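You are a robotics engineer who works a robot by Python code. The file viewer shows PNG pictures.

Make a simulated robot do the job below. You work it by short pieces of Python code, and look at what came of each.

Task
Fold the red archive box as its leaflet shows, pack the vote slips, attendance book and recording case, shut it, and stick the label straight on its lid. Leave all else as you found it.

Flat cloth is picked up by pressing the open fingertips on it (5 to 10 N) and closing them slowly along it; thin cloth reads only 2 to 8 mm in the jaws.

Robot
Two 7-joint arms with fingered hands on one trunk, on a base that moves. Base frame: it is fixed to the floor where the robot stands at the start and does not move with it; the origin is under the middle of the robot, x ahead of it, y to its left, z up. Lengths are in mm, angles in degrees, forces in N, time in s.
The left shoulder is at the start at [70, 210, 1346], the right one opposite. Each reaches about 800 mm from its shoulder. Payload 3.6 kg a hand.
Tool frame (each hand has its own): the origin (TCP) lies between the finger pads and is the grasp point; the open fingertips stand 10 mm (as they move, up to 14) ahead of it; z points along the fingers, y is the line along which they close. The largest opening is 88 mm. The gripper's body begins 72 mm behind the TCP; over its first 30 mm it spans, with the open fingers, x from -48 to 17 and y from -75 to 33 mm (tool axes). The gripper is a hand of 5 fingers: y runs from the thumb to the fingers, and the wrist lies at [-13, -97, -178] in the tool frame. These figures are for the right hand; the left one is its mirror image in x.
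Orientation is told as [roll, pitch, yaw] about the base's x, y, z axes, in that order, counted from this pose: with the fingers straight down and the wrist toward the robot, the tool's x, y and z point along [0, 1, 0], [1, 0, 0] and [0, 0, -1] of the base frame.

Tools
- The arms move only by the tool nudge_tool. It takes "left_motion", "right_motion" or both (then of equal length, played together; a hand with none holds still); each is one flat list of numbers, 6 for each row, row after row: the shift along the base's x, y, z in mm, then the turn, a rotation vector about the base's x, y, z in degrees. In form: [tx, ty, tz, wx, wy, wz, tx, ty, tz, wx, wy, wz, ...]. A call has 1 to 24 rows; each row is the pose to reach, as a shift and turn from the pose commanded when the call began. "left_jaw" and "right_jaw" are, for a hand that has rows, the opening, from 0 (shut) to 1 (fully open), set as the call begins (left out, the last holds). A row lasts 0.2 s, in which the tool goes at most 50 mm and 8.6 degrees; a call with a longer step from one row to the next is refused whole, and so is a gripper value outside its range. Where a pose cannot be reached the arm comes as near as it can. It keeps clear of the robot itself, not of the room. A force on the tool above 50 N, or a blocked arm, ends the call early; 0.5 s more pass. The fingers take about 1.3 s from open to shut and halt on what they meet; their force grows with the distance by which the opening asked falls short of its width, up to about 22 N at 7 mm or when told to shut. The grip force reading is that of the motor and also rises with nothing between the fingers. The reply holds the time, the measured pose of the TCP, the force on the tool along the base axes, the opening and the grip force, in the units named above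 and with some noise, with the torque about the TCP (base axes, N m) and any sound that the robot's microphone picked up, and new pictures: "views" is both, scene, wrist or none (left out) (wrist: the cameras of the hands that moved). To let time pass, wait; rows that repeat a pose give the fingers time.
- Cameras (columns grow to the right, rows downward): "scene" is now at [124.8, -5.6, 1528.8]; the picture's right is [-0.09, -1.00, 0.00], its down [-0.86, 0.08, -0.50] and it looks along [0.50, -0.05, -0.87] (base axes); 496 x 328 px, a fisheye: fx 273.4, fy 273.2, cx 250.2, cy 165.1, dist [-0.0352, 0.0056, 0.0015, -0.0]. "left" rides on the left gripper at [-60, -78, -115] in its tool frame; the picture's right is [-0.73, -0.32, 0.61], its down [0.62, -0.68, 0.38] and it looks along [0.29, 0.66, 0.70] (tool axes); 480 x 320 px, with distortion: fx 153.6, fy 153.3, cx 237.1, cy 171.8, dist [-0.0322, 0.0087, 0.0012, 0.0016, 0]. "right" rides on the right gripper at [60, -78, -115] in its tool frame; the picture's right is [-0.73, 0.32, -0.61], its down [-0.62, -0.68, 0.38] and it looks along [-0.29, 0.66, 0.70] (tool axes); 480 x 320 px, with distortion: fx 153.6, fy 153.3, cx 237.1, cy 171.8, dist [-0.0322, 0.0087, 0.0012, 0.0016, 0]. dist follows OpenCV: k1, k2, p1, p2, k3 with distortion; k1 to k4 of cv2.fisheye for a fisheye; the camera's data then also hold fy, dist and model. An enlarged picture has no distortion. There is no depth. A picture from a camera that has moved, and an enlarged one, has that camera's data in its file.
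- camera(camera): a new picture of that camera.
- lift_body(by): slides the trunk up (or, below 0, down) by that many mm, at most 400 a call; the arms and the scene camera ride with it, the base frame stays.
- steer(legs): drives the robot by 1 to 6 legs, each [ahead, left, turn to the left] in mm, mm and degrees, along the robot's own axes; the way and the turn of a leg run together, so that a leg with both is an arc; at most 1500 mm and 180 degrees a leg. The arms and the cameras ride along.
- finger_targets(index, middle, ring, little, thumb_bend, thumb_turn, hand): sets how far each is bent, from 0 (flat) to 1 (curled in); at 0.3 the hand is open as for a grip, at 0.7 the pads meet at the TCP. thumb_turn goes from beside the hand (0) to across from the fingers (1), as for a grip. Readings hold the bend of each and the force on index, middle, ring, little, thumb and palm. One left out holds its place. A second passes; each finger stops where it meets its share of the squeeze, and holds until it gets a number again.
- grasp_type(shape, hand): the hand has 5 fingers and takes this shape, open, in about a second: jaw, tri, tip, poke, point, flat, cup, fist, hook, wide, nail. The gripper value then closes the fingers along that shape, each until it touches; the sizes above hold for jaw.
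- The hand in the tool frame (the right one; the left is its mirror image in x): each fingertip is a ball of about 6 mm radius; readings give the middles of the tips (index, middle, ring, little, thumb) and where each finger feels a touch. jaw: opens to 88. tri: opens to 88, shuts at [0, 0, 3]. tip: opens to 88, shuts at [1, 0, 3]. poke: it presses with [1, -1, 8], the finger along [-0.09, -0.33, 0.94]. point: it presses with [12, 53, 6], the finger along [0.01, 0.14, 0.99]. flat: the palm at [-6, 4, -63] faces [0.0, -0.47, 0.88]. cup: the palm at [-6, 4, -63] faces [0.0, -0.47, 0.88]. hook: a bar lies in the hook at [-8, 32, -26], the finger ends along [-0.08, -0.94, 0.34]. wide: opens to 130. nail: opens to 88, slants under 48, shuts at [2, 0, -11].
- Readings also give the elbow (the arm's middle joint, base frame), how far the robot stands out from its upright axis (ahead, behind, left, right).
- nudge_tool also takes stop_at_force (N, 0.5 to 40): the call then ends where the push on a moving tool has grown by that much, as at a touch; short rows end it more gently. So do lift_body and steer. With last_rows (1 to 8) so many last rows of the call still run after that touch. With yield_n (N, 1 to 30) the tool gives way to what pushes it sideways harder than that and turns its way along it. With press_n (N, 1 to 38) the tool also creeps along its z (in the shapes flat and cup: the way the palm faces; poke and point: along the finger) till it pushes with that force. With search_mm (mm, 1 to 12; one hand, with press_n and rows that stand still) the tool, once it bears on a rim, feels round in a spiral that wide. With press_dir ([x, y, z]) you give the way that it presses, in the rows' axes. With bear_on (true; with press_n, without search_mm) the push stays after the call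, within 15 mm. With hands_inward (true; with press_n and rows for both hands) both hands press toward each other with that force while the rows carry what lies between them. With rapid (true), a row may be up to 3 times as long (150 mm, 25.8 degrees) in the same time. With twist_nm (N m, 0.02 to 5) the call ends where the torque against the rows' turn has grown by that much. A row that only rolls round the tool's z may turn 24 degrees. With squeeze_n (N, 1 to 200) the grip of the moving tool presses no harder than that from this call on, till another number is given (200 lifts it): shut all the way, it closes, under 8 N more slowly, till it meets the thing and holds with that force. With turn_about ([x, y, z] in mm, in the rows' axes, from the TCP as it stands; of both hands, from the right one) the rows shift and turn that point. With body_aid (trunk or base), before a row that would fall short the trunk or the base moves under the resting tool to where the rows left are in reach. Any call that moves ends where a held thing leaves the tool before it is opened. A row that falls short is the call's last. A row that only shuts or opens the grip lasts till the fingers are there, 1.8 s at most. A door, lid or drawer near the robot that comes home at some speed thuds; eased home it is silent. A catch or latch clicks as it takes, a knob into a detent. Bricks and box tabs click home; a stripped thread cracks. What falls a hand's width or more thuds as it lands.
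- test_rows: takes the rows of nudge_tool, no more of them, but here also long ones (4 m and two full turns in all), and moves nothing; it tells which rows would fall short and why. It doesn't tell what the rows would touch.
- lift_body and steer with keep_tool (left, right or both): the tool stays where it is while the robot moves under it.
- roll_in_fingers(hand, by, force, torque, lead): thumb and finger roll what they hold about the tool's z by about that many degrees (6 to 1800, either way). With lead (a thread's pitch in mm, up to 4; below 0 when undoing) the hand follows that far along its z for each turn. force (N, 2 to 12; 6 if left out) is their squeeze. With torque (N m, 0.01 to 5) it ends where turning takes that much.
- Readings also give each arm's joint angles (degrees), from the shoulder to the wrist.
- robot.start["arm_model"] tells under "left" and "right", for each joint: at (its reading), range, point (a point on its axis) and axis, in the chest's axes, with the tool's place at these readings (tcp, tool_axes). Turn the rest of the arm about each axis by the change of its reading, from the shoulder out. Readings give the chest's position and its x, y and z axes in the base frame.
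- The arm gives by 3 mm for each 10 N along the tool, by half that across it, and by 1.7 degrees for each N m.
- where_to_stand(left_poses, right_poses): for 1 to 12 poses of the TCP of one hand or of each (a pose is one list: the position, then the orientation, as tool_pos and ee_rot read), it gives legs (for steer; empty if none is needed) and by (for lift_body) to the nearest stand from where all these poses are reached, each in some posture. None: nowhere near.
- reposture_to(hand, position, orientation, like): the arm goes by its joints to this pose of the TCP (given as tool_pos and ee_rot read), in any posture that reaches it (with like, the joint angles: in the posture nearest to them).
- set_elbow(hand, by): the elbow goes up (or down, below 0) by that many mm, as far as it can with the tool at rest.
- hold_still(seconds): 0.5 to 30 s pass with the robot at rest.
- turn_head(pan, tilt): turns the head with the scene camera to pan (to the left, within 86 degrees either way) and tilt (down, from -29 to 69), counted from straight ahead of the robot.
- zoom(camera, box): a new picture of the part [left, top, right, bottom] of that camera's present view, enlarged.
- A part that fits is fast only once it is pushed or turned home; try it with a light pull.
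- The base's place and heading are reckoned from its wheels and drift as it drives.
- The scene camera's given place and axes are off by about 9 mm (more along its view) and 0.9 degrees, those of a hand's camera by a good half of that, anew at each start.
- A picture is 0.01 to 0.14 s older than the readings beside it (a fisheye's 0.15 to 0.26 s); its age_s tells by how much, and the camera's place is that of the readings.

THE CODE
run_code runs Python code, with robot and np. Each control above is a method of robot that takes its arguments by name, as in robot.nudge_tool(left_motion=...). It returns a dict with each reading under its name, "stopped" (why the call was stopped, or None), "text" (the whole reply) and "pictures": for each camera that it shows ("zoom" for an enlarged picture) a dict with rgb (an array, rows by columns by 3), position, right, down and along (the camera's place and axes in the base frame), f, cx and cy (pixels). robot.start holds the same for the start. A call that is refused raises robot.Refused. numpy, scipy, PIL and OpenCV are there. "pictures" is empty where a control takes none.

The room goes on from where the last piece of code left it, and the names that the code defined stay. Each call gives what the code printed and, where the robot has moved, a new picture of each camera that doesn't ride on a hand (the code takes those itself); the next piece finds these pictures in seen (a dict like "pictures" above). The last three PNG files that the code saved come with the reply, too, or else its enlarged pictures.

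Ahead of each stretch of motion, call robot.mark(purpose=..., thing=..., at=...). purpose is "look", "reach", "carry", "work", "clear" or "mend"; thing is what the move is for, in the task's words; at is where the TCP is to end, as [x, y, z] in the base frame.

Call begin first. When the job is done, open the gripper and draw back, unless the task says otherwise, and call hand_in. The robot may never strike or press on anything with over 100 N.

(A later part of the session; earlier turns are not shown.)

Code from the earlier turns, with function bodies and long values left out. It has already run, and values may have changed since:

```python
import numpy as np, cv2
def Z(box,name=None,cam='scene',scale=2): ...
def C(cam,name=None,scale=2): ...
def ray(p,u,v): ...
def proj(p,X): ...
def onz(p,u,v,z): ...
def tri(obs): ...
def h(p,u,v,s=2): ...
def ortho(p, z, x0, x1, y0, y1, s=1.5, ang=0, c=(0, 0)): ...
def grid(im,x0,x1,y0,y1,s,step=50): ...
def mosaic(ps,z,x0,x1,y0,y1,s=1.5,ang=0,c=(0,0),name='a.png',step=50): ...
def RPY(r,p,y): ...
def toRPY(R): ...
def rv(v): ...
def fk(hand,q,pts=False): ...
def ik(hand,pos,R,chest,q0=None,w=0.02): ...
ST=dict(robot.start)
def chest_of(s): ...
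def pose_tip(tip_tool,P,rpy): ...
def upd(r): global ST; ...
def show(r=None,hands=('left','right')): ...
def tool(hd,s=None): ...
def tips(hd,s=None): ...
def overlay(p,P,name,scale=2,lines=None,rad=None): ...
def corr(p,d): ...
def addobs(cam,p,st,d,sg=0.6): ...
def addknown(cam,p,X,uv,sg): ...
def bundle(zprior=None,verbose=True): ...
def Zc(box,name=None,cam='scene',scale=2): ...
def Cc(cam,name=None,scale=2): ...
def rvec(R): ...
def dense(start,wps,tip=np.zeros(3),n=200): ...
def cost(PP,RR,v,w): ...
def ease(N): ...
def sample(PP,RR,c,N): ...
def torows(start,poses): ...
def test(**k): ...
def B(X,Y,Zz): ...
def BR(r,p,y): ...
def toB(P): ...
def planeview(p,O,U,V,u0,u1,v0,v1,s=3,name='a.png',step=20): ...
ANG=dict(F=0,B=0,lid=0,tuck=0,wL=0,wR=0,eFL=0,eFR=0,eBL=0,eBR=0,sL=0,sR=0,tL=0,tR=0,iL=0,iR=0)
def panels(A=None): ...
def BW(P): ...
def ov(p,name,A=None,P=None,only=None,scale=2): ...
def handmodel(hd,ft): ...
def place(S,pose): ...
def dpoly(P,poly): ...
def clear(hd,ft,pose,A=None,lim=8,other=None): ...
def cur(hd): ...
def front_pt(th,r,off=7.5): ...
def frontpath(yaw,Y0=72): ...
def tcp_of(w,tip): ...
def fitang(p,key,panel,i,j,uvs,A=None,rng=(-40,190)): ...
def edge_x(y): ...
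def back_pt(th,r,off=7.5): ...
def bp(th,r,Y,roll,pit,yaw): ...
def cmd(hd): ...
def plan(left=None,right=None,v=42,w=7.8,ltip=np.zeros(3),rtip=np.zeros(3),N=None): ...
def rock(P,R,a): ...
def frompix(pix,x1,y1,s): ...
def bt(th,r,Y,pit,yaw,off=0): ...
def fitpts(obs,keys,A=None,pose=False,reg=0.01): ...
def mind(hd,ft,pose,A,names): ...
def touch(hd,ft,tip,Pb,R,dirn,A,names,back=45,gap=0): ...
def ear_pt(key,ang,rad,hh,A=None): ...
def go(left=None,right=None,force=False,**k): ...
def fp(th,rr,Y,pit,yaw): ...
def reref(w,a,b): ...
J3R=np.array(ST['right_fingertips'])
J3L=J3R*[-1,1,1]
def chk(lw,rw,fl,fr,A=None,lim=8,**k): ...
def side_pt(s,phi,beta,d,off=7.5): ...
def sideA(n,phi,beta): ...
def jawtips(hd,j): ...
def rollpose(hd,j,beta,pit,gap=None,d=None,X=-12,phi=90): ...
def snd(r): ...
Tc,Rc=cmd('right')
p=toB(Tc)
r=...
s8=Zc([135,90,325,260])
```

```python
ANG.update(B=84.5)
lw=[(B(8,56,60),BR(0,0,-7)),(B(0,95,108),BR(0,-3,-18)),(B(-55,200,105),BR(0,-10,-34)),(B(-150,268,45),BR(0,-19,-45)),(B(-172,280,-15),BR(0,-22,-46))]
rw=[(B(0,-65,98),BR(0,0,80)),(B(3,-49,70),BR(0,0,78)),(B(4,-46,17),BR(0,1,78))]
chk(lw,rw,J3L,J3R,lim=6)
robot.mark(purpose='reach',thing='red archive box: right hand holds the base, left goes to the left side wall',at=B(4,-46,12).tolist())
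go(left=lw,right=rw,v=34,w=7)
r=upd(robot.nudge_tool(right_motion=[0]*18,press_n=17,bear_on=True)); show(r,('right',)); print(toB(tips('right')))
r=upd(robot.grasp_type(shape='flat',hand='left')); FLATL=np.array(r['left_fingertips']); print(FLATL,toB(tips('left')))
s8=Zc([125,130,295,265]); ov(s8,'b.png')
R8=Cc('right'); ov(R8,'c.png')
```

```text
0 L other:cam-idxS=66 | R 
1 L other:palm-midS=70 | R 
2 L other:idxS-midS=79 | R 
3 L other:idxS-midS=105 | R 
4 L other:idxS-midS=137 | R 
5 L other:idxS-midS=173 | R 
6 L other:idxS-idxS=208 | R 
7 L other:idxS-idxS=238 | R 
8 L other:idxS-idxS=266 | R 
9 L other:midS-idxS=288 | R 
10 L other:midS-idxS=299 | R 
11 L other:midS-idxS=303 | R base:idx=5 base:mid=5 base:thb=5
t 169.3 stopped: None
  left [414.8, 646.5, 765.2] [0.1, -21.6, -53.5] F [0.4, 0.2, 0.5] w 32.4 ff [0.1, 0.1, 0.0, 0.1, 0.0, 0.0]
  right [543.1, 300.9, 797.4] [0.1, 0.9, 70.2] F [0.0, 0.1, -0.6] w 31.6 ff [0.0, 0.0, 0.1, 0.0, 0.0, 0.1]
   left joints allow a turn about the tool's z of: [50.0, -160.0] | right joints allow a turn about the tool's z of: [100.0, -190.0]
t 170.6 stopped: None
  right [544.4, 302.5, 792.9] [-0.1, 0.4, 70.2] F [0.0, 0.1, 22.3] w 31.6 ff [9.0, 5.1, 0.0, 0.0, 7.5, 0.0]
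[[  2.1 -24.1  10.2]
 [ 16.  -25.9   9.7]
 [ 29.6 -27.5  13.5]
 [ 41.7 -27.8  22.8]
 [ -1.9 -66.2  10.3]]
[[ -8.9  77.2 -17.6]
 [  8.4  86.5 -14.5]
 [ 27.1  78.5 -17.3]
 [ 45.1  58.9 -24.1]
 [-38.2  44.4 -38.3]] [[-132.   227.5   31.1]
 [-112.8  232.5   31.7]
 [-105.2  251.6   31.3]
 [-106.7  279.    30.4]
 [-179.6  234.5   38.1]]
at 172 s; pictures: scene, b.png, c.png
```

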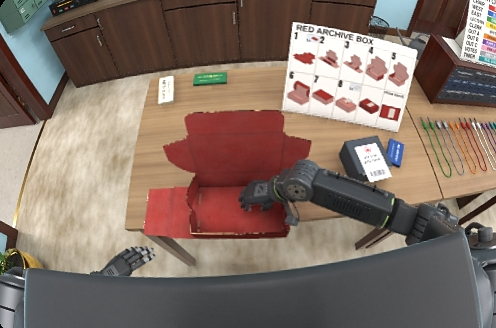

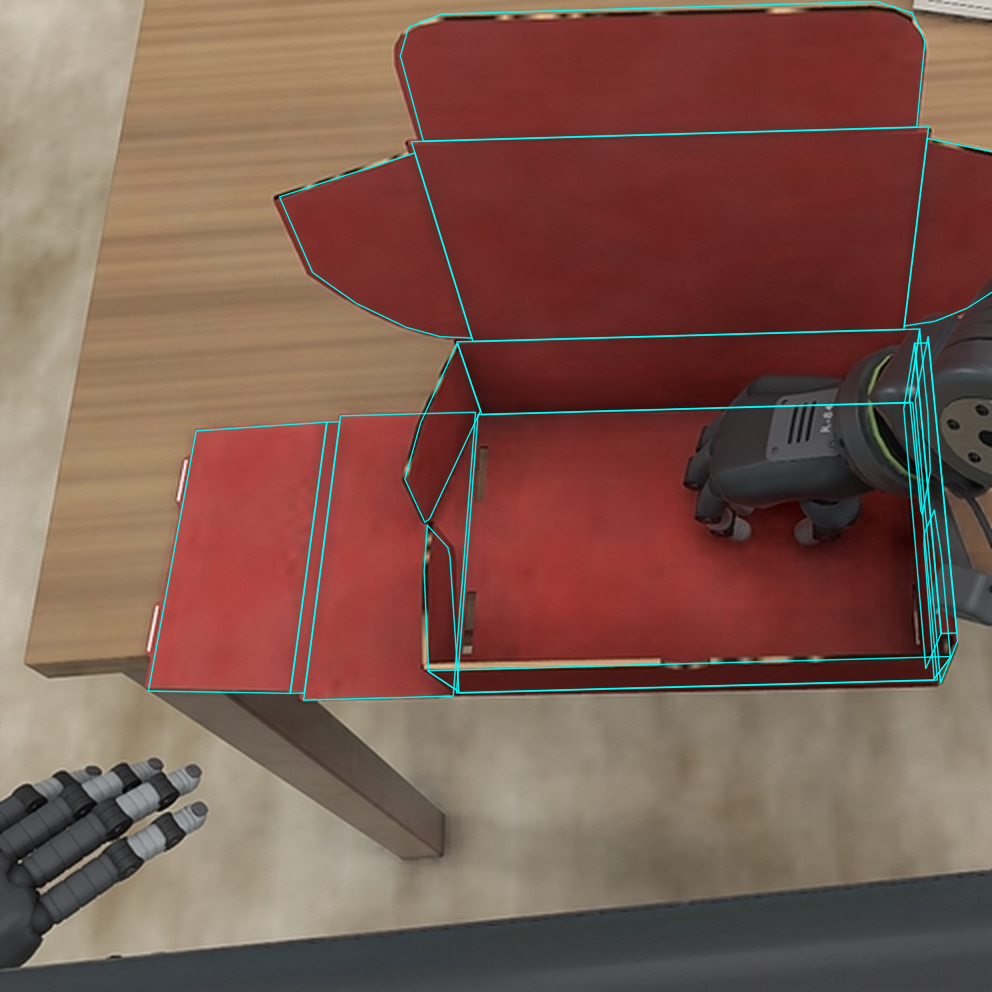

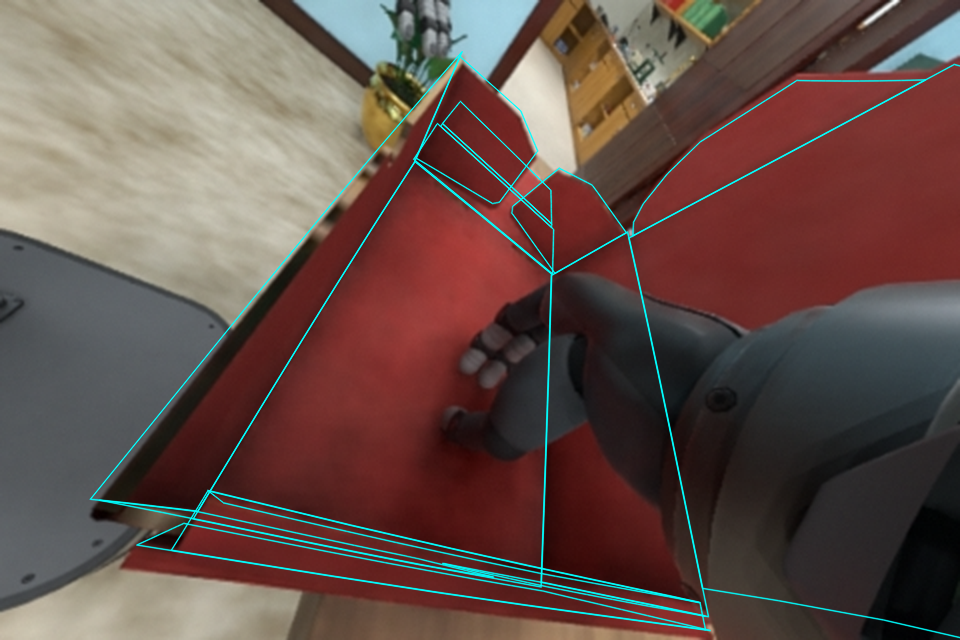

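```python
TI,TM,TR_,TT=FLATL[0],FLATL[1],FLATL[2],FLATL[4]
print('edge',toB(onz(*h(s8,27,663),780.2)),toB(onz(*h(s8,135,657),780.2)))
SAL=[]
for phi,beta,d,X,pit,yaw in((-3,0,28,-65,-24,-40),(8,5,30,-64,-24,-42),(22,14,34,-54,-23,-48),(40,24,38,-37,-22,-58),(60,28,42,-20,-21,-68),(78,30,48,-10,-20,-78),(90,36,54,-6,-20,-86),(91,46,56,-5,-20,-90)):
    y,z,nn=side_pt(1,phi,beta,d,0); A=sideA('L',phi,beta); R=BR(0,pit,yaw)
    w,t,s=touch('left',FLATL,TM,(X,y,z),R,nn,A,['iL','tL','sL']); SAL.append(w)
    print(phi,beta,t,s,toB(w[0]),clear('left',FLATL,(w[0]-w[1]@TM,w[1]),A,other=cur('right'),lim=9))
UN=[(B(-102,230,-15),BR(0,-24,-42)),(B(-88,229,-31),BR(0,-24,-40)),(B(-65,227,-32),BR(0,-24,-40))]
chk(UN,None,FLATL,J3R,ltip=TM,v=20)
test(left=UN+SAL[1:],ltip=TM)
```

```text
edge [-54.3 334.5  -0. ] [-52.7 280.7   0. ]
-3 0 ringS -23.5 [-65.  226.6 -27.6] iL:mid=7 iL:ring=4 iL:lit=6 iL:midS=6 iL:ringS=0 iL:litS=5 table:ring=3.1 other:mid-midS=241
8 5 ringS -15.5 [-64.  231.9   4.7] iL:mid=1 iL:ring=3 iL:midS=1 iL:ringS=0 table:ring=2.2 other:mid-midS=238
22 14 midS -10.0 [-54.  227.2  44.3] iL:idx=1 iL:mid=0 iL:ring=8 iL:idxS=3 iL:midS=0 iL:ringS=7 other:mid-midS=228
40 24 idx -8.0 [-37.  204.   84.9] iL:idx=0 iL:mid=1 iL:idxS=4 iL:midS=4 other:mid-midS=205
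60 28 mid -7.0 [-20.  166.6 113.6] iL:idx=2 iL:mid=0 iL:midS=8 other:mid-midS=174
78 30 mid -7.0 [-10.  126.2 128.2] iL:idx=5 iL:mid=0 other:mid-palm=138
90 36 mid -7.5 [ -6.   91.7 129.8] iL:idx=7 iL:mid=0 iL:ring=8 other:mid-palm=106
91 46 mid -7.5 [ -5.   79.5 125.1] iL:idx=6 iL:mid=0 iL:ring=6 other:mid-palm=93
0 L other:mid-idxS=254 | R 
1 L other:mid-idxS=254 | R 
2 L other:mid-idxS=253 | R 
3 L other:mid-idxS=252 | R 
4 L other:mid-idxS=245 | R 
5 L table:ring=3.1 other:idx-idxS=241 | R 
11 rows: left hand would fall short: row 6, 7, 8, 9, 10, 11 (row 6: joint 3, 7 at its end (1 is at the shoulder); short by 20.0 mm and 4.0 degrees; another posture of the arm reaches the last pose; with body_aid the robot looks for a place from which the rows are in reach)
left fingertips at the last pose, as now bent (base frame): [[536.0, 438.0, 903.0], [552.0, 425.0, 904.0], [571.0, 431.0, 904.0], [592.0, 450.0, 904.0], [512.0, 478.0, 912.0]]
at 172 s; pictures: scene
```

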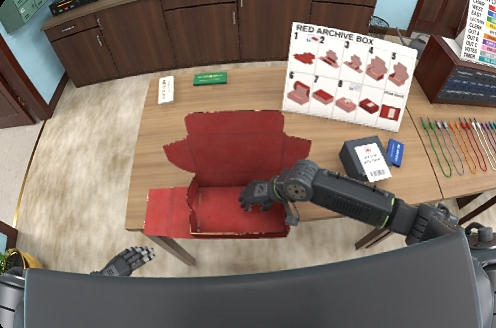

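```python
print(ST['left_joint angles'],ST['left_elbow'],ST['chest position'])
ch=chest_of(ST)
def follow(hd,q,wps,tip,n=3,verbose=True):
    out=[]; st=tool(hd); PP,RR=dense(st,wps,tip,n=len(wps)*n+1)
    for P,R in zip(PP,RR):
        q,e,a,J=ik(hd,P,R,chest_of(ST),q); out.append((q,e,a,J[3]))
    if verbose:
        for o in out[::n]: print('  ',o[0],round(o[1],1),round(o[2],1),o[3])
    return out
o=follow('left',np.array(ST['left_joint angles']),UN+SAL[1:],TM)
print()
q=np.array([20,60,-30,90,100,-50,-80.])
for P,R in (UN+SAL[1:])[::-1]:
    q,e,a,J=ik('left',P-R@TM,R,ch,q); print(q,round(e,1),J[3])
```

```text
[-4.2, 75.6, -74.8, 95.8, -137.0, -36.2, 172.9] [280.2, 851.2, 1173.8] [179.6, 358.4, 1277.6]
   [   8.6   76.1  -90.    95.6 -131.8  -38.6  170. ] 0.0 0.0 [ 293.4  852.3 1176.8]
   [   7.3   66.6  -90.2   83.9 -129.1  -43.7  170. ] 0.0 0.0 [ 295.6  831.3 1130.2]
   [  15.7   60.8  -98.6   77.5 -122.5  -45.   170. ] 0.0 0.0 [ 319.1  813.5 1108.1]
   [  22.2   66.9 -103.5   85.7 -122.7  -42.9  169.8] 0.0 0.0 [ 325.9  830.7 1139.7]
   [  52.1   70.1 -133.7   94.  -120.3  -42.7  170. ] 0.0 0.0 [ 362.9  838.7 1185.6]
   [  68.    71.5 -145.   100.4 -123.4  -37.5  170. ] 3.2 2.7 [ 373.7  842.3 1213.2]
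   [  74.3   72.7 -145.   105.9 -127.3  -29.7  170. ] 8.2 6.4 [ 374.4  844.6 1225.8]
   [  79.3   70.8 -145.   109.9 -128.8  -23.1  170. ] 12.4 9.3 [ 387.5  840.2 1232.7]
   [  82.9   66.9 -145.   112.2 -129.   -18.2  170. ] 15.6 11.7 [ 408.6  830.2 1237.4]
   [  84.7   60.6 -145.   112.2 -128.5  -16.1  170. ] 17.1 13.3 [ 438.   811.9 1238.7]
   [  84.9   54.2 -145.   110.2 -129.   -16.3  170. ] 18.6 15.4 [ 464.7  790.1 1236.8]

[ 12.5  51.2 -38.6  97.  107.9 -61.5 -87.5] 0.0 [ 341.1  786.3 1081.1]
[  8.5  54.4 -36.  100.  109.3 -57.7 -86.3] 0.0 [ 326.8  798.8 1090.7]
[ -0.8  60.6 -30.8 102.9 114.7 -49.9 -88.5] 0.0 [ 299.1  820.9 1113.5]
[-16.3  63.3 -20.9 103.1 123.  -42.  -96. ] 0.0 [ 261.9  832.7 1128.5]
[ -30.7   58.6  -10.   100.   128.9  -38.4 -105. ] 0.0 [ 217.4  825.2 1121.6]
[ -36.5   48.8   -5.1   94.2  131.7  -36.9 -113.2] 0.0 [ 176.7  797.6 1096.2]
[ -35.3   39.8   -4.4   86.3  132.9  -38.1 -120.4] 0.0 [ 159.5  764.3 1067.3]
[ -30.7   34.1   -5.7   77.3  132.6  -40.3 -125.5] 0.0 [ 165.5  738.6 1042.9]
[ -34.5   33.6   -3.6   78.3  133.6  -41.6 -127.8] 0.0 [ 150.   738.1 1049.4]
[ -38.3   36.1   -2.5   82.4  134.4  -42.  -127.4] 0.0 [ 140.7  750.4 1064.3]
at 172 s; pictures: none, as the robot has not moved
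```

```python
def fkw(hd,q):
    T,R,P=fk(hd,q,True); cp,cR=chest_of(ST); return cR@T+cp,cR@R,(cR@P.T).T+cp
def sweep(q0,q1,ft=FLATL,hd='left'):
    out=[]
    for t in np.linspace(0,1,11):
        T,R,J=fkw(hd,q0*(1-t)+q1*t); W=place(handmodel(hd,ft),(T,R))
        gap=(edge_x(W[:,1])-W[:,0]-W[:,3]).min()
        out.append((T.round(),round(gap),round(np.hypot(W[:,0]-179,W[:,1]-358).min())))
    return out
q0=np.array(ST['left_joint angles'])
q1=q0.copy(); q1[5]=-4; q1[6]=160
T1,R1_,_=fkw('left',q1); print(T1,toRPY(R1_))
q2=np.array([-42,42,-2,86,130,-14,-125.]); T2,R2_,J=fkw('left',q2); print(T2,toRPY(R2_),J[3])
for o in sweep(q1,q2): print(o)
print('direct')
for o in sweep(q0,q2): print(o)
```

```text
[353.3 719.3 702.8] [  3.3  10.3 -67. ]
[438.6 745.6 698.1] [ 16.6  -5.  -40.7] [ 142.   775.1 1088. ]
(array([353., 719., 703.]), 112, 338)
(array([386., 703., 697.]), 79, 340)
(array([413., 696., 693.]), 52, 350)
(array([432., 697., 688.]), 32, 364)
(array([441., 703., 683.]), 22, 374)
(array([442., 708., 677.]), 19, 374)
(array([437., 711., 673.]), 23, 374)
(array([431., 712., 672.]), 27, 375)
(array([429., 714., 675.]), 29, 379)
(array([433., 723., 684.]), 26, 386)
(array([439., 746., 698.]), 23, 398)
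direct
(array([414., 646., 766.]), 49, 328)
(array([466., 679., 750.]), 0, 371)
(array([487., 719., 730.]), -22, 382)
(array([479., 751., 708.]), -18, 388)
(array([453., 765., 687.]), 4, 386)
(array([424., 759., 671.]), 32, 379)
(array([404., 740., 662.]), 53, 373)
(array([399., 718., 662.]), 58, 369)
(array([408., 706., 670.]), 49, 366)
(array([425., 714., 683.]), 33, 382)
(array([439., 746., 698.]), 23, 398)
at 172 s; pictures: none, as the robot has not moved
```

```python
q2=np.array([-47,42,-2,84,128,-9,-120.]); T2,R2_,J=fkw('left',q2); print(T2,toRPY(R2_),J[3],min(o[1] for o in sweep(q1,q2)))
robot.mark(purpose='mend',thing='red archive box: unwind the left arm to reach the left side wall',at=T2.tolist())
go(left=[(T1,R1_)],v=35,w=7); print(ST['left_joint angles'])
r=upd(robot.reposture_to(hand='left',position=T2.tolist(),orientation=toRPY(R2_).tolist(),like=q2.tolist())); show(r); print(r['left_joint angles'],snd(r))
UN=[(B(-120,250,-45),BR(0,-21,-40)),(B(-90,231,-33),BR(0,-24,-40)),(B(-66,227,-32),BR(0,-24,-40))]
print(toB(tips('left')))
test(left=UN+SAL[1:],ltip=TM)
```

```text
[378.9 776.4 677.1] [ 15.    2.5 -34.3] [ 126.   776.  1100.1] 45
t 173.5 stopped: None
  left [352.0, 718.9, 701.5] [3.5, 10.3, -67.0] F [-0.6, 1.0, -0.2] w 0.0 ff [0.0, 0.0, 0.0, 0.0, 0.0, 0.0]
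   left joints allow a turn about the tool's z of: [0.0, 0.0]
[-4.4, 75.7, -75.2, 96.3, -124.6, -4.3, 147.3]
t 178.7 stopped: None
  left [379.2, 776.6, 678.0] [14.9, 2.5, -34.2] F [-0.2, -0.3, 0.0] w 0.0 ff [0.0, 0.0, 0.0, 0.0, 0.1, 0.1]
  right [545.2, 304.0, 792.1] [0.0, 0.0, 70.2] F [1.5, 2.2, 16.0] w 28.0 ff [11.1, 2.6, 0.0, 0.0, 3.2, 0.1]
[-47.2, 40.2, 0.2, 84.1, 119.9, -10.7, -113.7] []
[[-157.   356.8  -89.2]
 [-140.9  368.3  -88.1]
 [-139.1  385.9  -78.9]
 [-147.2  406.7  -62.5]
 [-199.5  343.6  -75.2]]
15 rows: every row is in reach
left fingertips at the last pose, as now bent (base frame): [[536.0, 436.0, 906.0], [553.0, 424.0, 907.0], [572.0, 430.0, 908.0], [593.0, 447.0, 914.0], [516.0, 477.0, 914.0]]
at 179 s; pictures: scene
```

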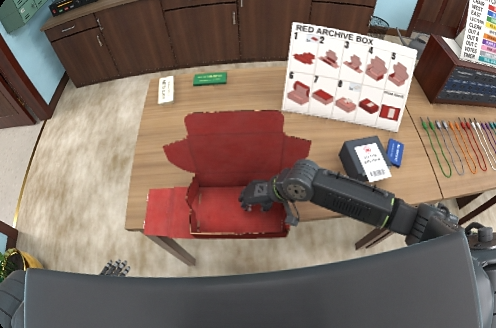

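```python
robot.mark(purpose='reach',thing='red archive box: left side wall',at=tcp_of(UN[-1],TM))
r=go(left=UN,ltip=TM,v=24,w=5); print(r['left_joint angles'],toB(tips('left')))
s8=Zc([125,170,225,265]); ov(s8,'a.png')
robot.mark(purpose='work',thing='red archive box: fold the left side wall up',at=tcp_of(SAL[-1],TM))
r=go(left=SAL[1:],ltip=TM,v=14,w=4); print(r.get('left_touch'),r['left_joint angles']); show()
A=sideA('L',90,46); A.update(eBL=90,eFL=90)
s8=Zc([150,130,295,265]); ov(s8,'b.png',A)
R8=Cc('right'); ov(R8,'c.png',A)
```

```text
t 181.4 stopped: None
  left [456.0, 628.4, 699.3] [0.1, -23.7, -47.7] F [-0.2, 0.5, -0.2] w 0.0 ff [0.1, 0.1, 0.0, 0.0, 0.0, 0.1]
   left joints allow a turn about the tool's z of: [280.0, -170.0]
[-31.1, 30.9, -1.4, 77.2, 126.2, -42.9, -122.7] [[ -84.1  217.2  -29. ]
 [ -64.3  226.1  -30.5]
 [ -58.6  245.2  -29.1]
 [ -62.3  272.4  -25.7]
 [-129.   223.2  -26.1]]
t 186.2 stopped: None
  left [554.9, 503.8, 861.7] [-0.1, -20.4, -97.5] F [0.4, 0.6, -0.5] w 0.0 ff [0.1, 0.0, 0.0, 0.0, 0.0, 0.0]
   left joints allow a turn about the tool's z of: [140.0, -120.0]
None [8.6, 48.1, -31.9, 97.0, 104.4, -65.4, -86.8]
t 186.2 stopped: None
  left [554.9, 503.8, 861.7] [-0.1, -20.4, -97.5] F [0.4, 0.6, -0.5] w 0.0 ff [0.1, 0.0, 0.0, 0.0, 0.0, 0.0]
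  right [545.5, 304.0, 792.1] [0.1, 0.1, 70.3] F [-1.0, 1.2, 16.8] w 28.0 ff [10.6, 2.7, 0.1, 0.1, 4.3, 0.1]
at 186 s; pictures: scene, a.png, b.png, c.png
```

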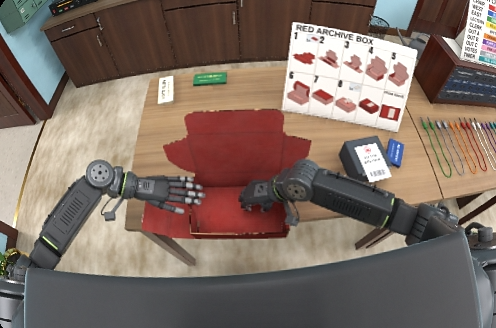

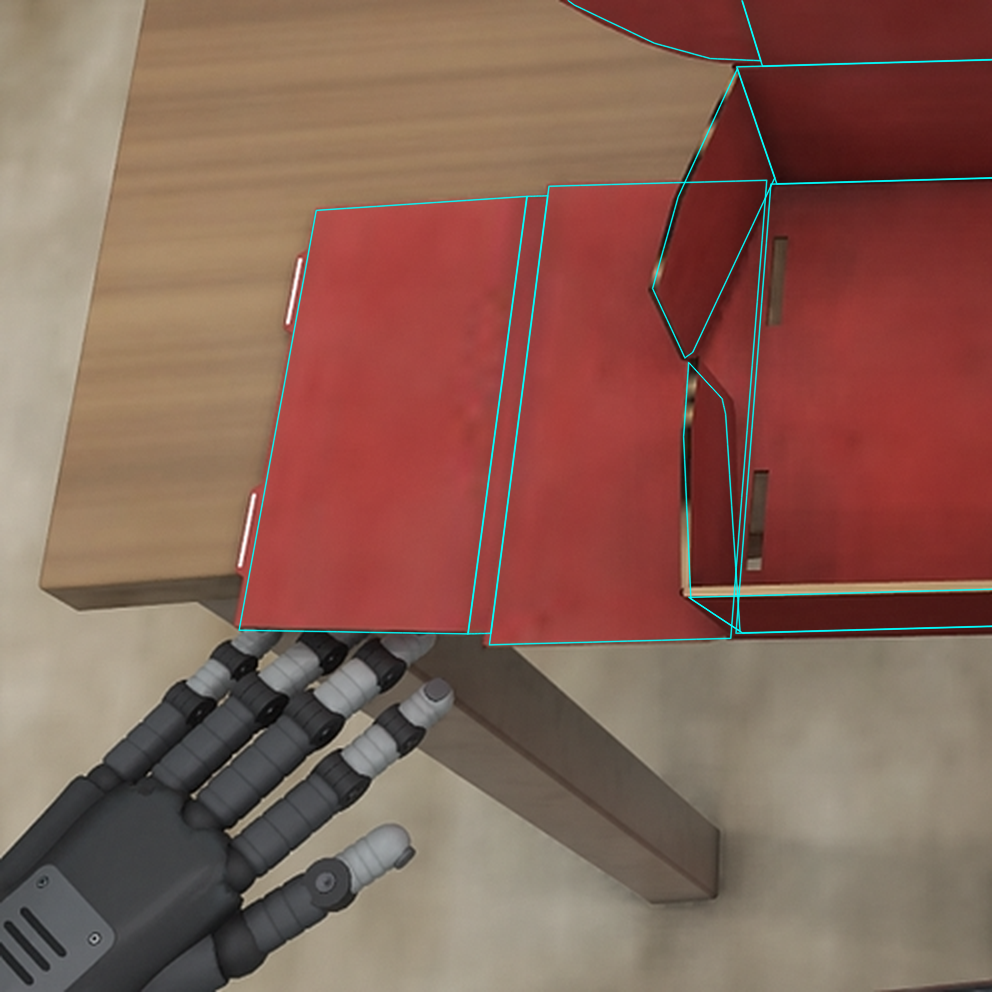

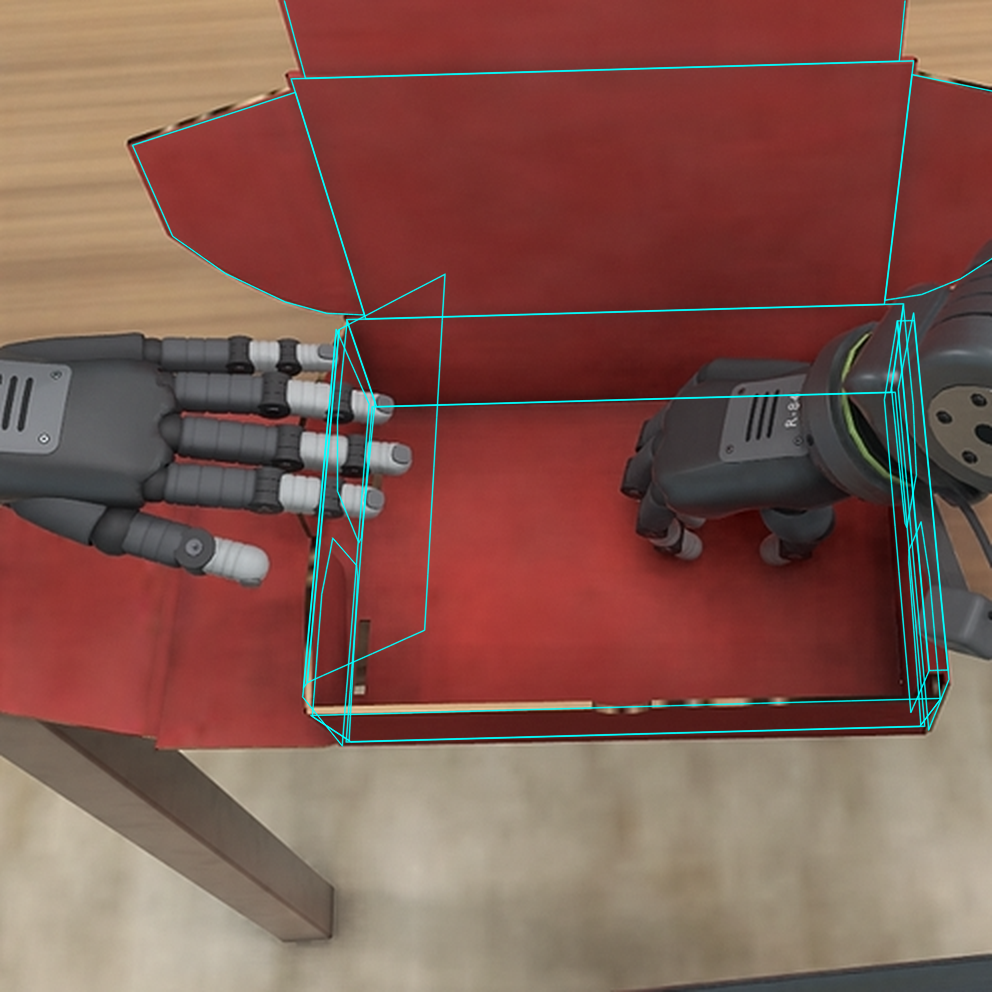

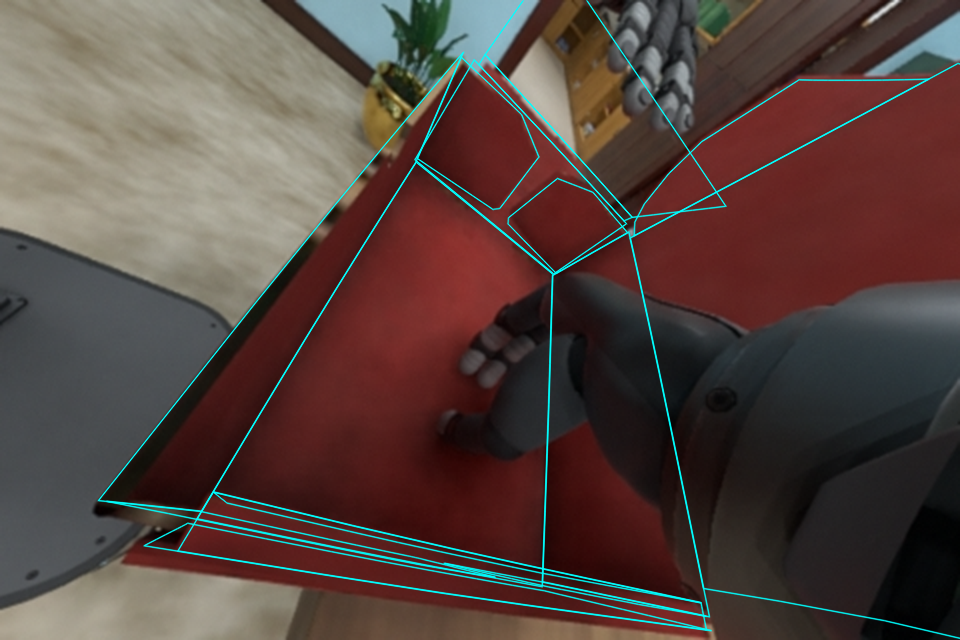

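```python
s8=Zc([125,160,225,255]); ov(s8,'a.png',sideA('L',20,10))
L8=Cc('left'); ov(L8,'b.png',sideA('L',20,10))
R8z=Zc([195,15,325,145],'c.png',cam='right')
```

```text
at 186 s; pictures: a.png, b.png, c.png
```

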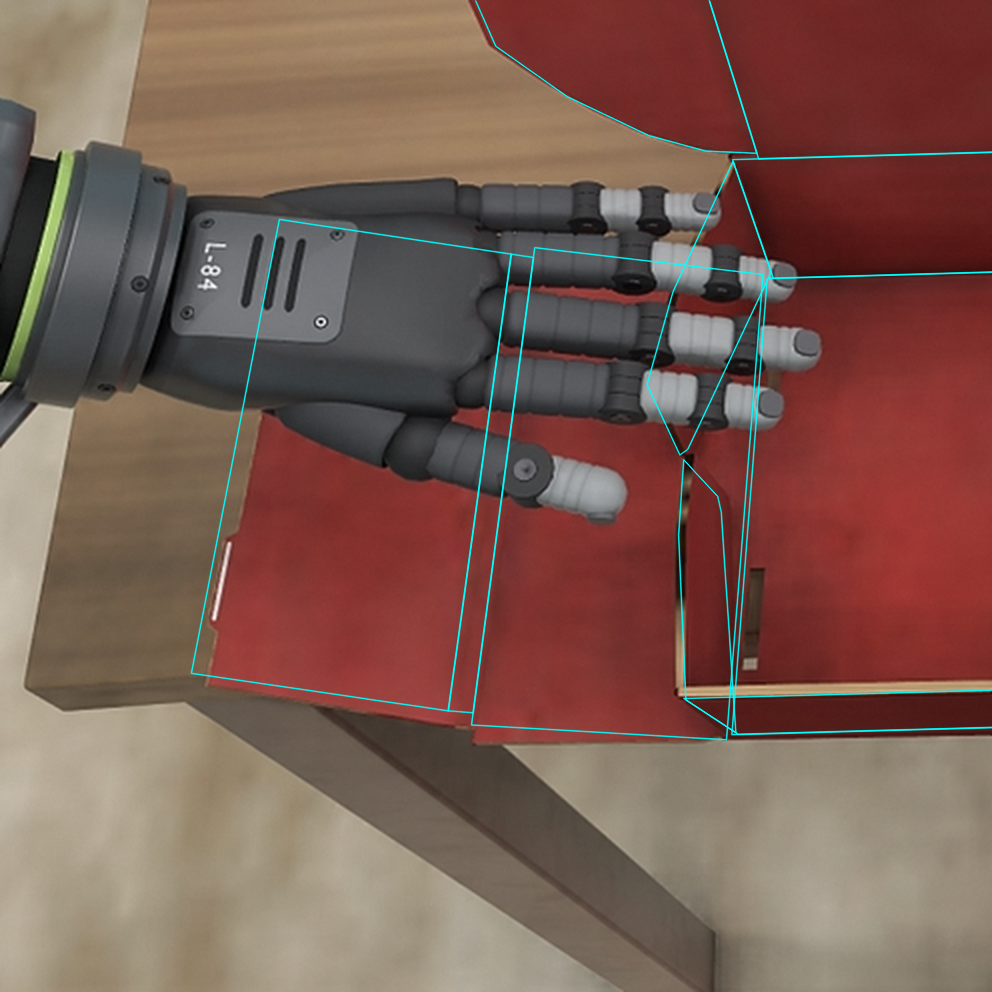

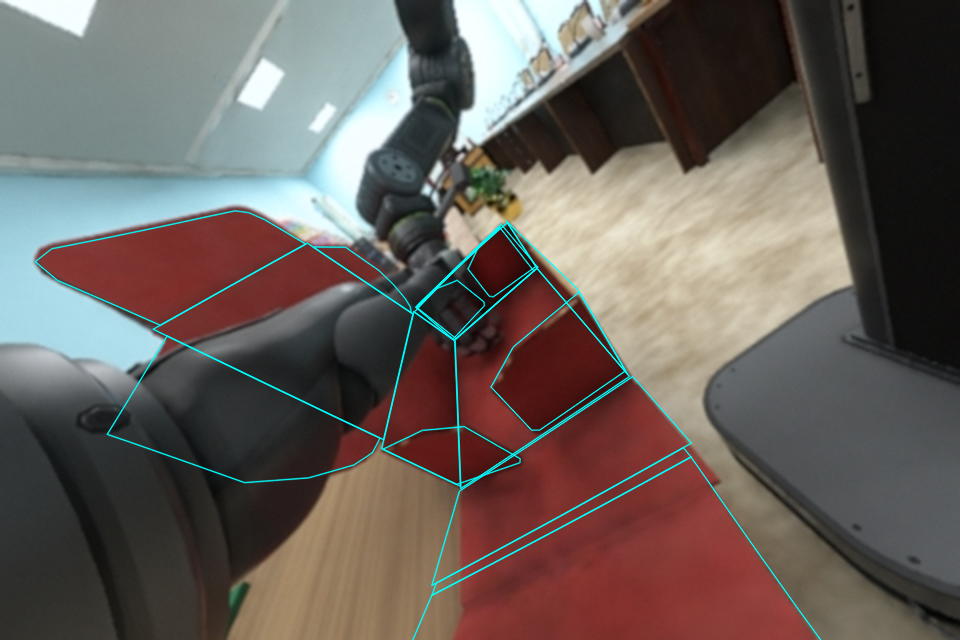

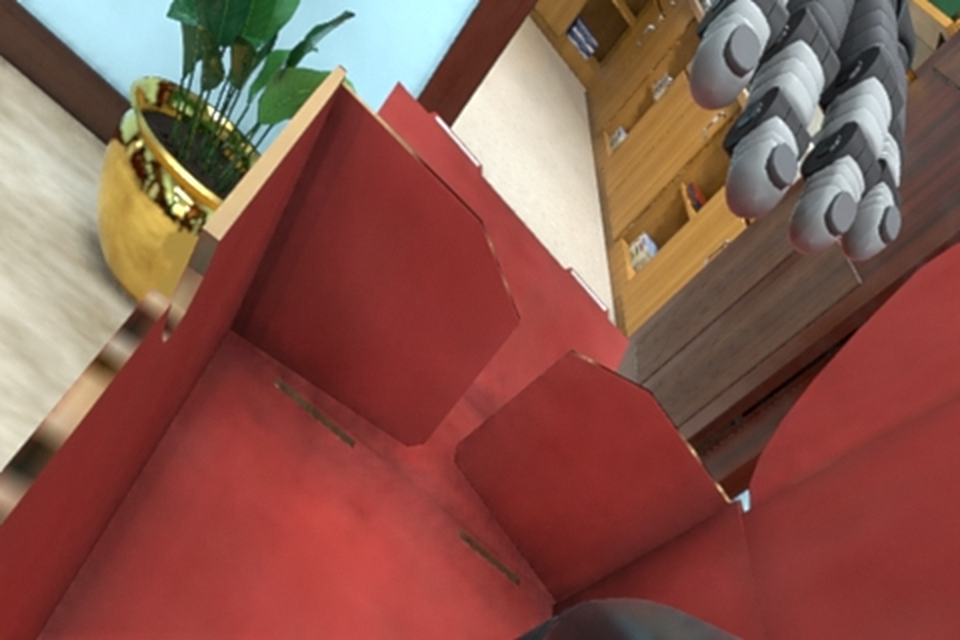

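```python
oo=[(s8,(474,744),'sL',3),(s8,(208,683),'iL',3),(L8,(721,483),'sL',3),(R8z,(400,83),'iL',3),(R8z,(573,352),'eBL',3),(R8z,(652,390),'eBL',4),(R8z,(519,318),'eFL',3),(R8z,(482,222),'eFL',4),(L8,(463,426),'eBL',3),(L8,(491,388),'eFL',3)]
res=fitpts(oo,['sL','iL','eBL','eFL'],{'tL':14,'iL':14,'sL':5}); ANG.update(res,tL=14)
print(panels()['iL'],panels()['eBL'])
E2=[]
for ang,rad,yaw in((72,55,-62),(100,62,-58),(120,64,-53),(138,66,-48)):
    p,n=ear_pt('eBL',ang,rad,42); A={'eBL':ang}
    w,t,s=touch('left',FLATL,TI,p,BR(0,-6,yaw),n,A,['eBL']); E2.append(w)
    print(ang,t,s,toB(w[0]),clear('left',FLATL,(w[0]-w[1]@TI,w[1]),A,other=cur('right'),lim=8))
PR=[(B(-5,125,115),BR(0,-15,-82)),(B(12,158,85),BR(0,-9,-68)),(B(22,152,48),BR(0,-6,-62))]
chk(PR,None,FLATL,J3R,ltip=TI,v=20)
```

```text
{'sL': 0.8, 'iL': 21.3, 'eBL': 73.1, 'eFL': 87.5} res [ 1.9  0.4  2.2  2.5 -1.1 -3.5 -2.4 -1.4  0.1 -2.7  0.3 -1.8  1.3 -2.2  0.  -4.4  0.7 -1.2 -1.3 -4.1] 
[[-73.  199.8   4.3]
 [ 73.  199.8   4.3]
 [ 70.  256.7  45.9]
 [-70.  256.7  45.9]] [[ 75.4 116.    5.5]
 [ 11.6 135.5  11.6]
 [  8.1 136.6  16. ]
 [ 12.7 136.6  62.8]
 [ 37.7 129.4  73.4]
 [ 81.8 116.   72.2]]
72 idx -7.5 [ 29.2 140.1  48.1] eBL:idx=0 eBL:mid=6 eBL:idxS=5 other:idx-midS=130
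100 mid -9.5 [ 16.5 114.6  49.3] eFL:thb=2 eBL:idx=2 eBL:mid=0 eBL:midS=6 other:idx-midS=105
120 mid -14.5 [16.5 96.5 49.3] eFL:thb=-8 eFL:idxS=7 eFL:thbS=-3 eBL:idx=7 eBL:mid=0 eBL:midS=7 other:idx-midS=86
138 mid -18.5 [21.3 79.2 48.9] eFL:thb=4 eFL:thbS=-8 eBL:mid=0 eBL:ring=6 eBL:midS=7 other:idx-midS=69
0 L other:mid-palm=102 | R 
1 L other:mid-palm=116 | R 
2 L other:mid-midS=130 | R 
3 L other:mid-midS=143 | R 
4 L other:mid-midS=152 | R 
5 L other:mid-midS=149 | R 
6 L other:idx-midS=145 | R 
7 L other:idx-midS=143 | R
at 186 s; pictures: none, as the robot has not moved
```

```python
robot.mark(purpose='mend',thing='red archive box: fold the left back ear farther in',at=tcp_of(E2[-1],TI))
r=go(left=PR+E2,ltip=TI,v=17,w=5); print(r.get('left_touch'))
OUT=[(B(22,120,55),BR(0,-7,-52)),(B(10,190,80),BR(0,-11,-62)),(B(-8,268,78),BR(0,-16,-74)),(B(-12,290,45),BR(0,-18,-78)),(B(-12,272,17),BR(0,-18,-78)),(B(-12,240,12),BR(0,-18,-78))]
chk(OUT,None,FLATL,J3R,ltip=TM,v=22,A={'eBL':90})
robot.mark(purpose='mend',thing='red archive box: get under the left side wall again',at=tcp_of(OUT[-1],TM))
r=go(left=OUT,ltip=TM,v=26,w=5); print(r['left_joint angles'])
ANG.update(eBL=90,eFL=90)
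s8=Zc([125,160,225,255]); ov(s8,'a.png')
R8z=Zc([195,15,325,145],cam='right'); ov(R8z,'b.png')
```

```text
t 189.7 stopped: None
  left [544.2, 490.4, 804.3] [0.0, -5.8, -55.1] F [-0.2, 1.7, 1.3] w 0.0 ff [0.1, 1.5, 0.1, 0.0, 1.2, 0.1]
   left joints allow a turn about the tool's z of: [240.0, -70.0]
[None, [12.7, 94.1, -14.3], None, None, [-36.5, 44.2, -34.5]]
0 L eFL:thb=-9 eFL:idxS=7 eFL:thbS=-9 eBL:mid=7 eBL:ring=-8 eBL:idxS=4 eBL:midS=-2 eBL:ringS=-8 other:idx-midS=82 | R 
1 L eFL:idx=4 eFL:thb=-8 eFL:idxS=2 eBL:idx=0 eBL:mid=-7 eBL:ring=7 eBL:idxS=0 eBL:midS=-6 other:idx-midS=101 | R 
2 L eFL:idx=6 eBL:idx=8 eBL:mid=7 other:idx-midS=122 | R 
3 L other:mid-midS=142 | R 
4 L other:mid-midS=162 | R 
5 L other:mid-midS=182 | R 
6 L other:mid-midS=201 | R 
7 L other:mid-midS=221 | R 
8 L other:mid-midS=241 | R 
9 L other:mid-midS=261 | R 
10 L other:mid-midS=276 | R 
11 L other:mid-midS=283 | R 
12 L other:mid-midS=276 | R 
13 L table:thbS=6.0 other:mid-midS=261 | R 
14 L table:thbS=3.3 other:mid-midS=244 | R 
15 L iL:mid=8 iL:midS=8 table:thbS=3.0 other:mid-midS=235 | R 
t 193.2 stopped: None
  left [552.2, 660.1, 752.4] [0.4, -18.3, -86.0] F [0.9, 0.0, 0.1] w 0.0 ff [0.0, 0.0, 0.0, 0.0, 0.0, 0.0]
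   left joints allow a turn about the tool's z of: [90.0, -100.0]
[5.8, 49.0, -30.7, 62.1, 119.8, -68.3, -118.4]
at 193 s; pictures: scene, a.png, b.png
```

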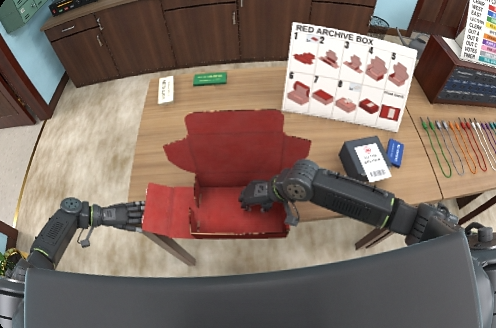

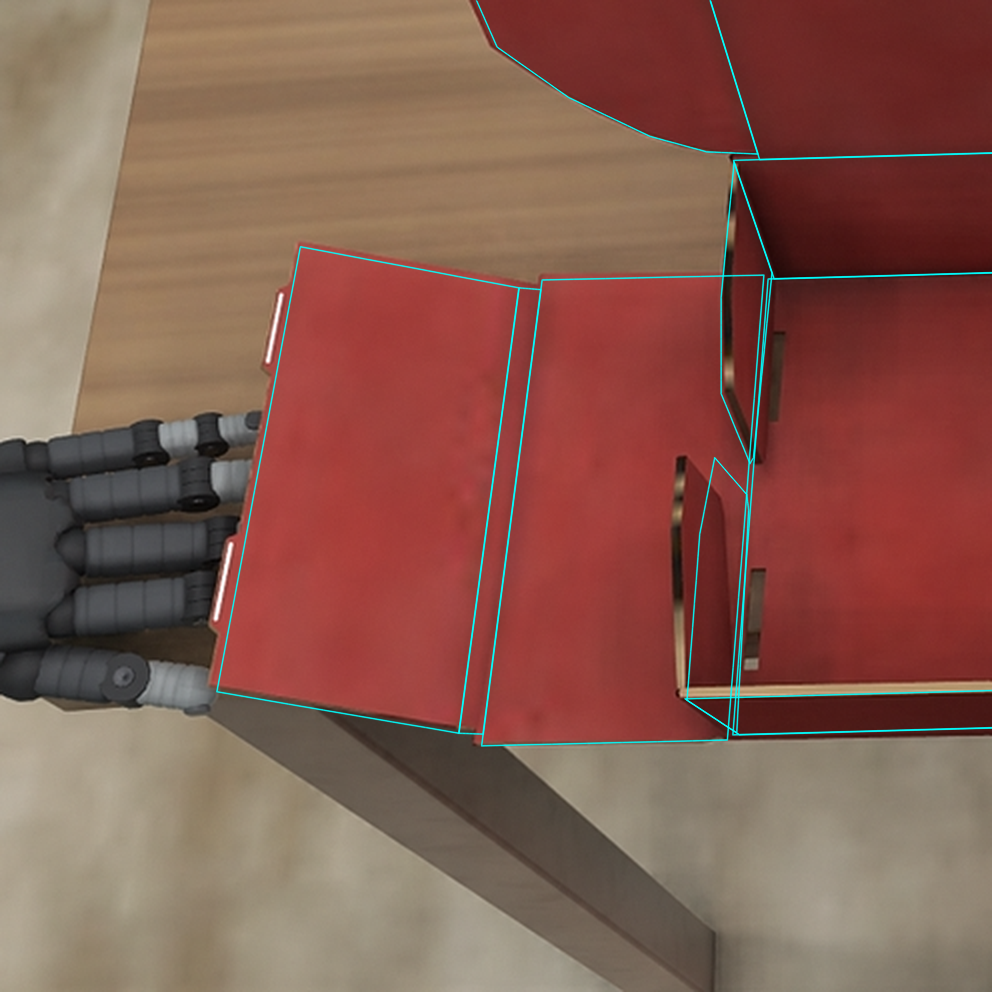

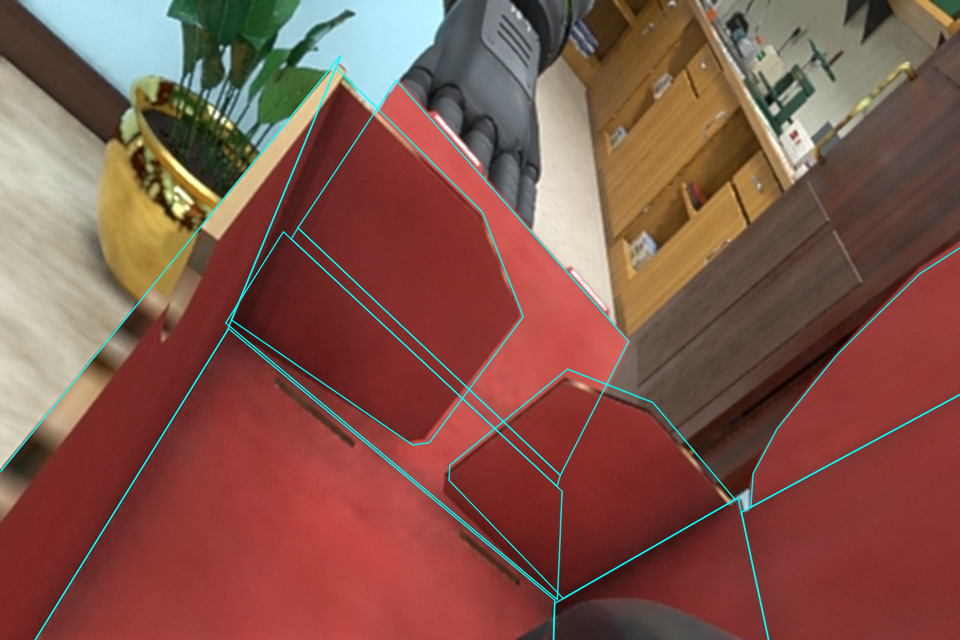

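```python
SAL=[]
for phi,beta,d,X,pit,yaw in((4,38,24,-12,-18,-79),(20,44,20,-11,-19,-81),(40,50,22,-10,-20,-84),(60,54,30,-8,-20,-87),(78,56,44,-6,-20,-89),(91,58,55,-5,-20,-90)):
    y,z,nn=side_pt(1,phi,beta,d,0); A=sideA('L',phi,beta); R=BR(0,pit,yaw)
    w,t,s=touch('left',FLATL,TM,(X,y,z),R,nn,A,['iL','tL','sL']); SAL.append(w)
    print(phi,beta,t,s,toB(w[0]),clear('left',FLATL,(w[0]-w[1]@TM,w[1]),A,other=cur('right'),lim=6))
robot.mark(purpose='work',thing='red archive box: fold the left side wall up',at=tcp_of(SAL[-1],TM))
r=go(left=SAL,ltip=TM,v=14,w=4); print(r.get('left_touch'),r['left_joint angles']); show()
A=sideA('L',90,58)
s8=Zc([150,130,295,265]); ov(s8,'b.png',A)
R8=Cc('right'); ov(R8,'c.png',A)
```

```text
4 38 midS -8.5 [-12.  222.8  19.1] iL:idx=5 iL:mid=0 iL:ring=5 iL:idxS=5 iL:midS=0 iL:ringS=5 other:mid-midS=216
20 44 mid -7.0 [-11.  208.8  46.2] iL:idx=6 iL:mid=0 iL:midS=4 other:mid-midS=201
40 50 mid -7.0 [-10.  185.8  77.1] iL:mid=0 other:mid-midS=181
60 54 mid -7.0 [ -8.  150.8 102.4] iL:mid=-1 other:mid-midS=154
78 56 mid -7.5 [ -6.  107.7 117. ] iL:mid=0 other:mid-palm=118
91 58 mid -7.5 [ -5.   71.4 115.8] iL:idx=5 iL:mid=0 iL:ring=4 other:mid-palm=83
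t 197.2 stopped: None
  left [554.2, 496.3, 852.9] [-0.3, -20.1, -97.1] F [0.6, 1.0, 0.9] w 0.0 ff [0.0, 0.9, 0.0, 0.0, 0.0, 0.1]
   left joints allow a turn about the tool's z of: [140.0, -40.0]
[None, [8.5, 89.8, -10.6], None, None, None] [11.9, 49.7, -38.9, 96.1, 106.7, -60.8, -87.6]
t 197.2 stopped: None
  left [554.2, 496.3, 852.9] [-0.3, -20.1, -97.1] F [0.6, 1.0, 0.9] w 0.0 ff [0.0, 0.9, 0.0, 0.0, 0.0, 0.1]
  right [545.5, 304.0, 792.1] [0.1, 0.1, 70.2] F [-0.2, 0.5, 18.0] w 28.0 ff [10.6, 3.0, 0.0, 0.0, 4.4, 0.0]
at 197 s; pictures: scene, b.png, c.png
```

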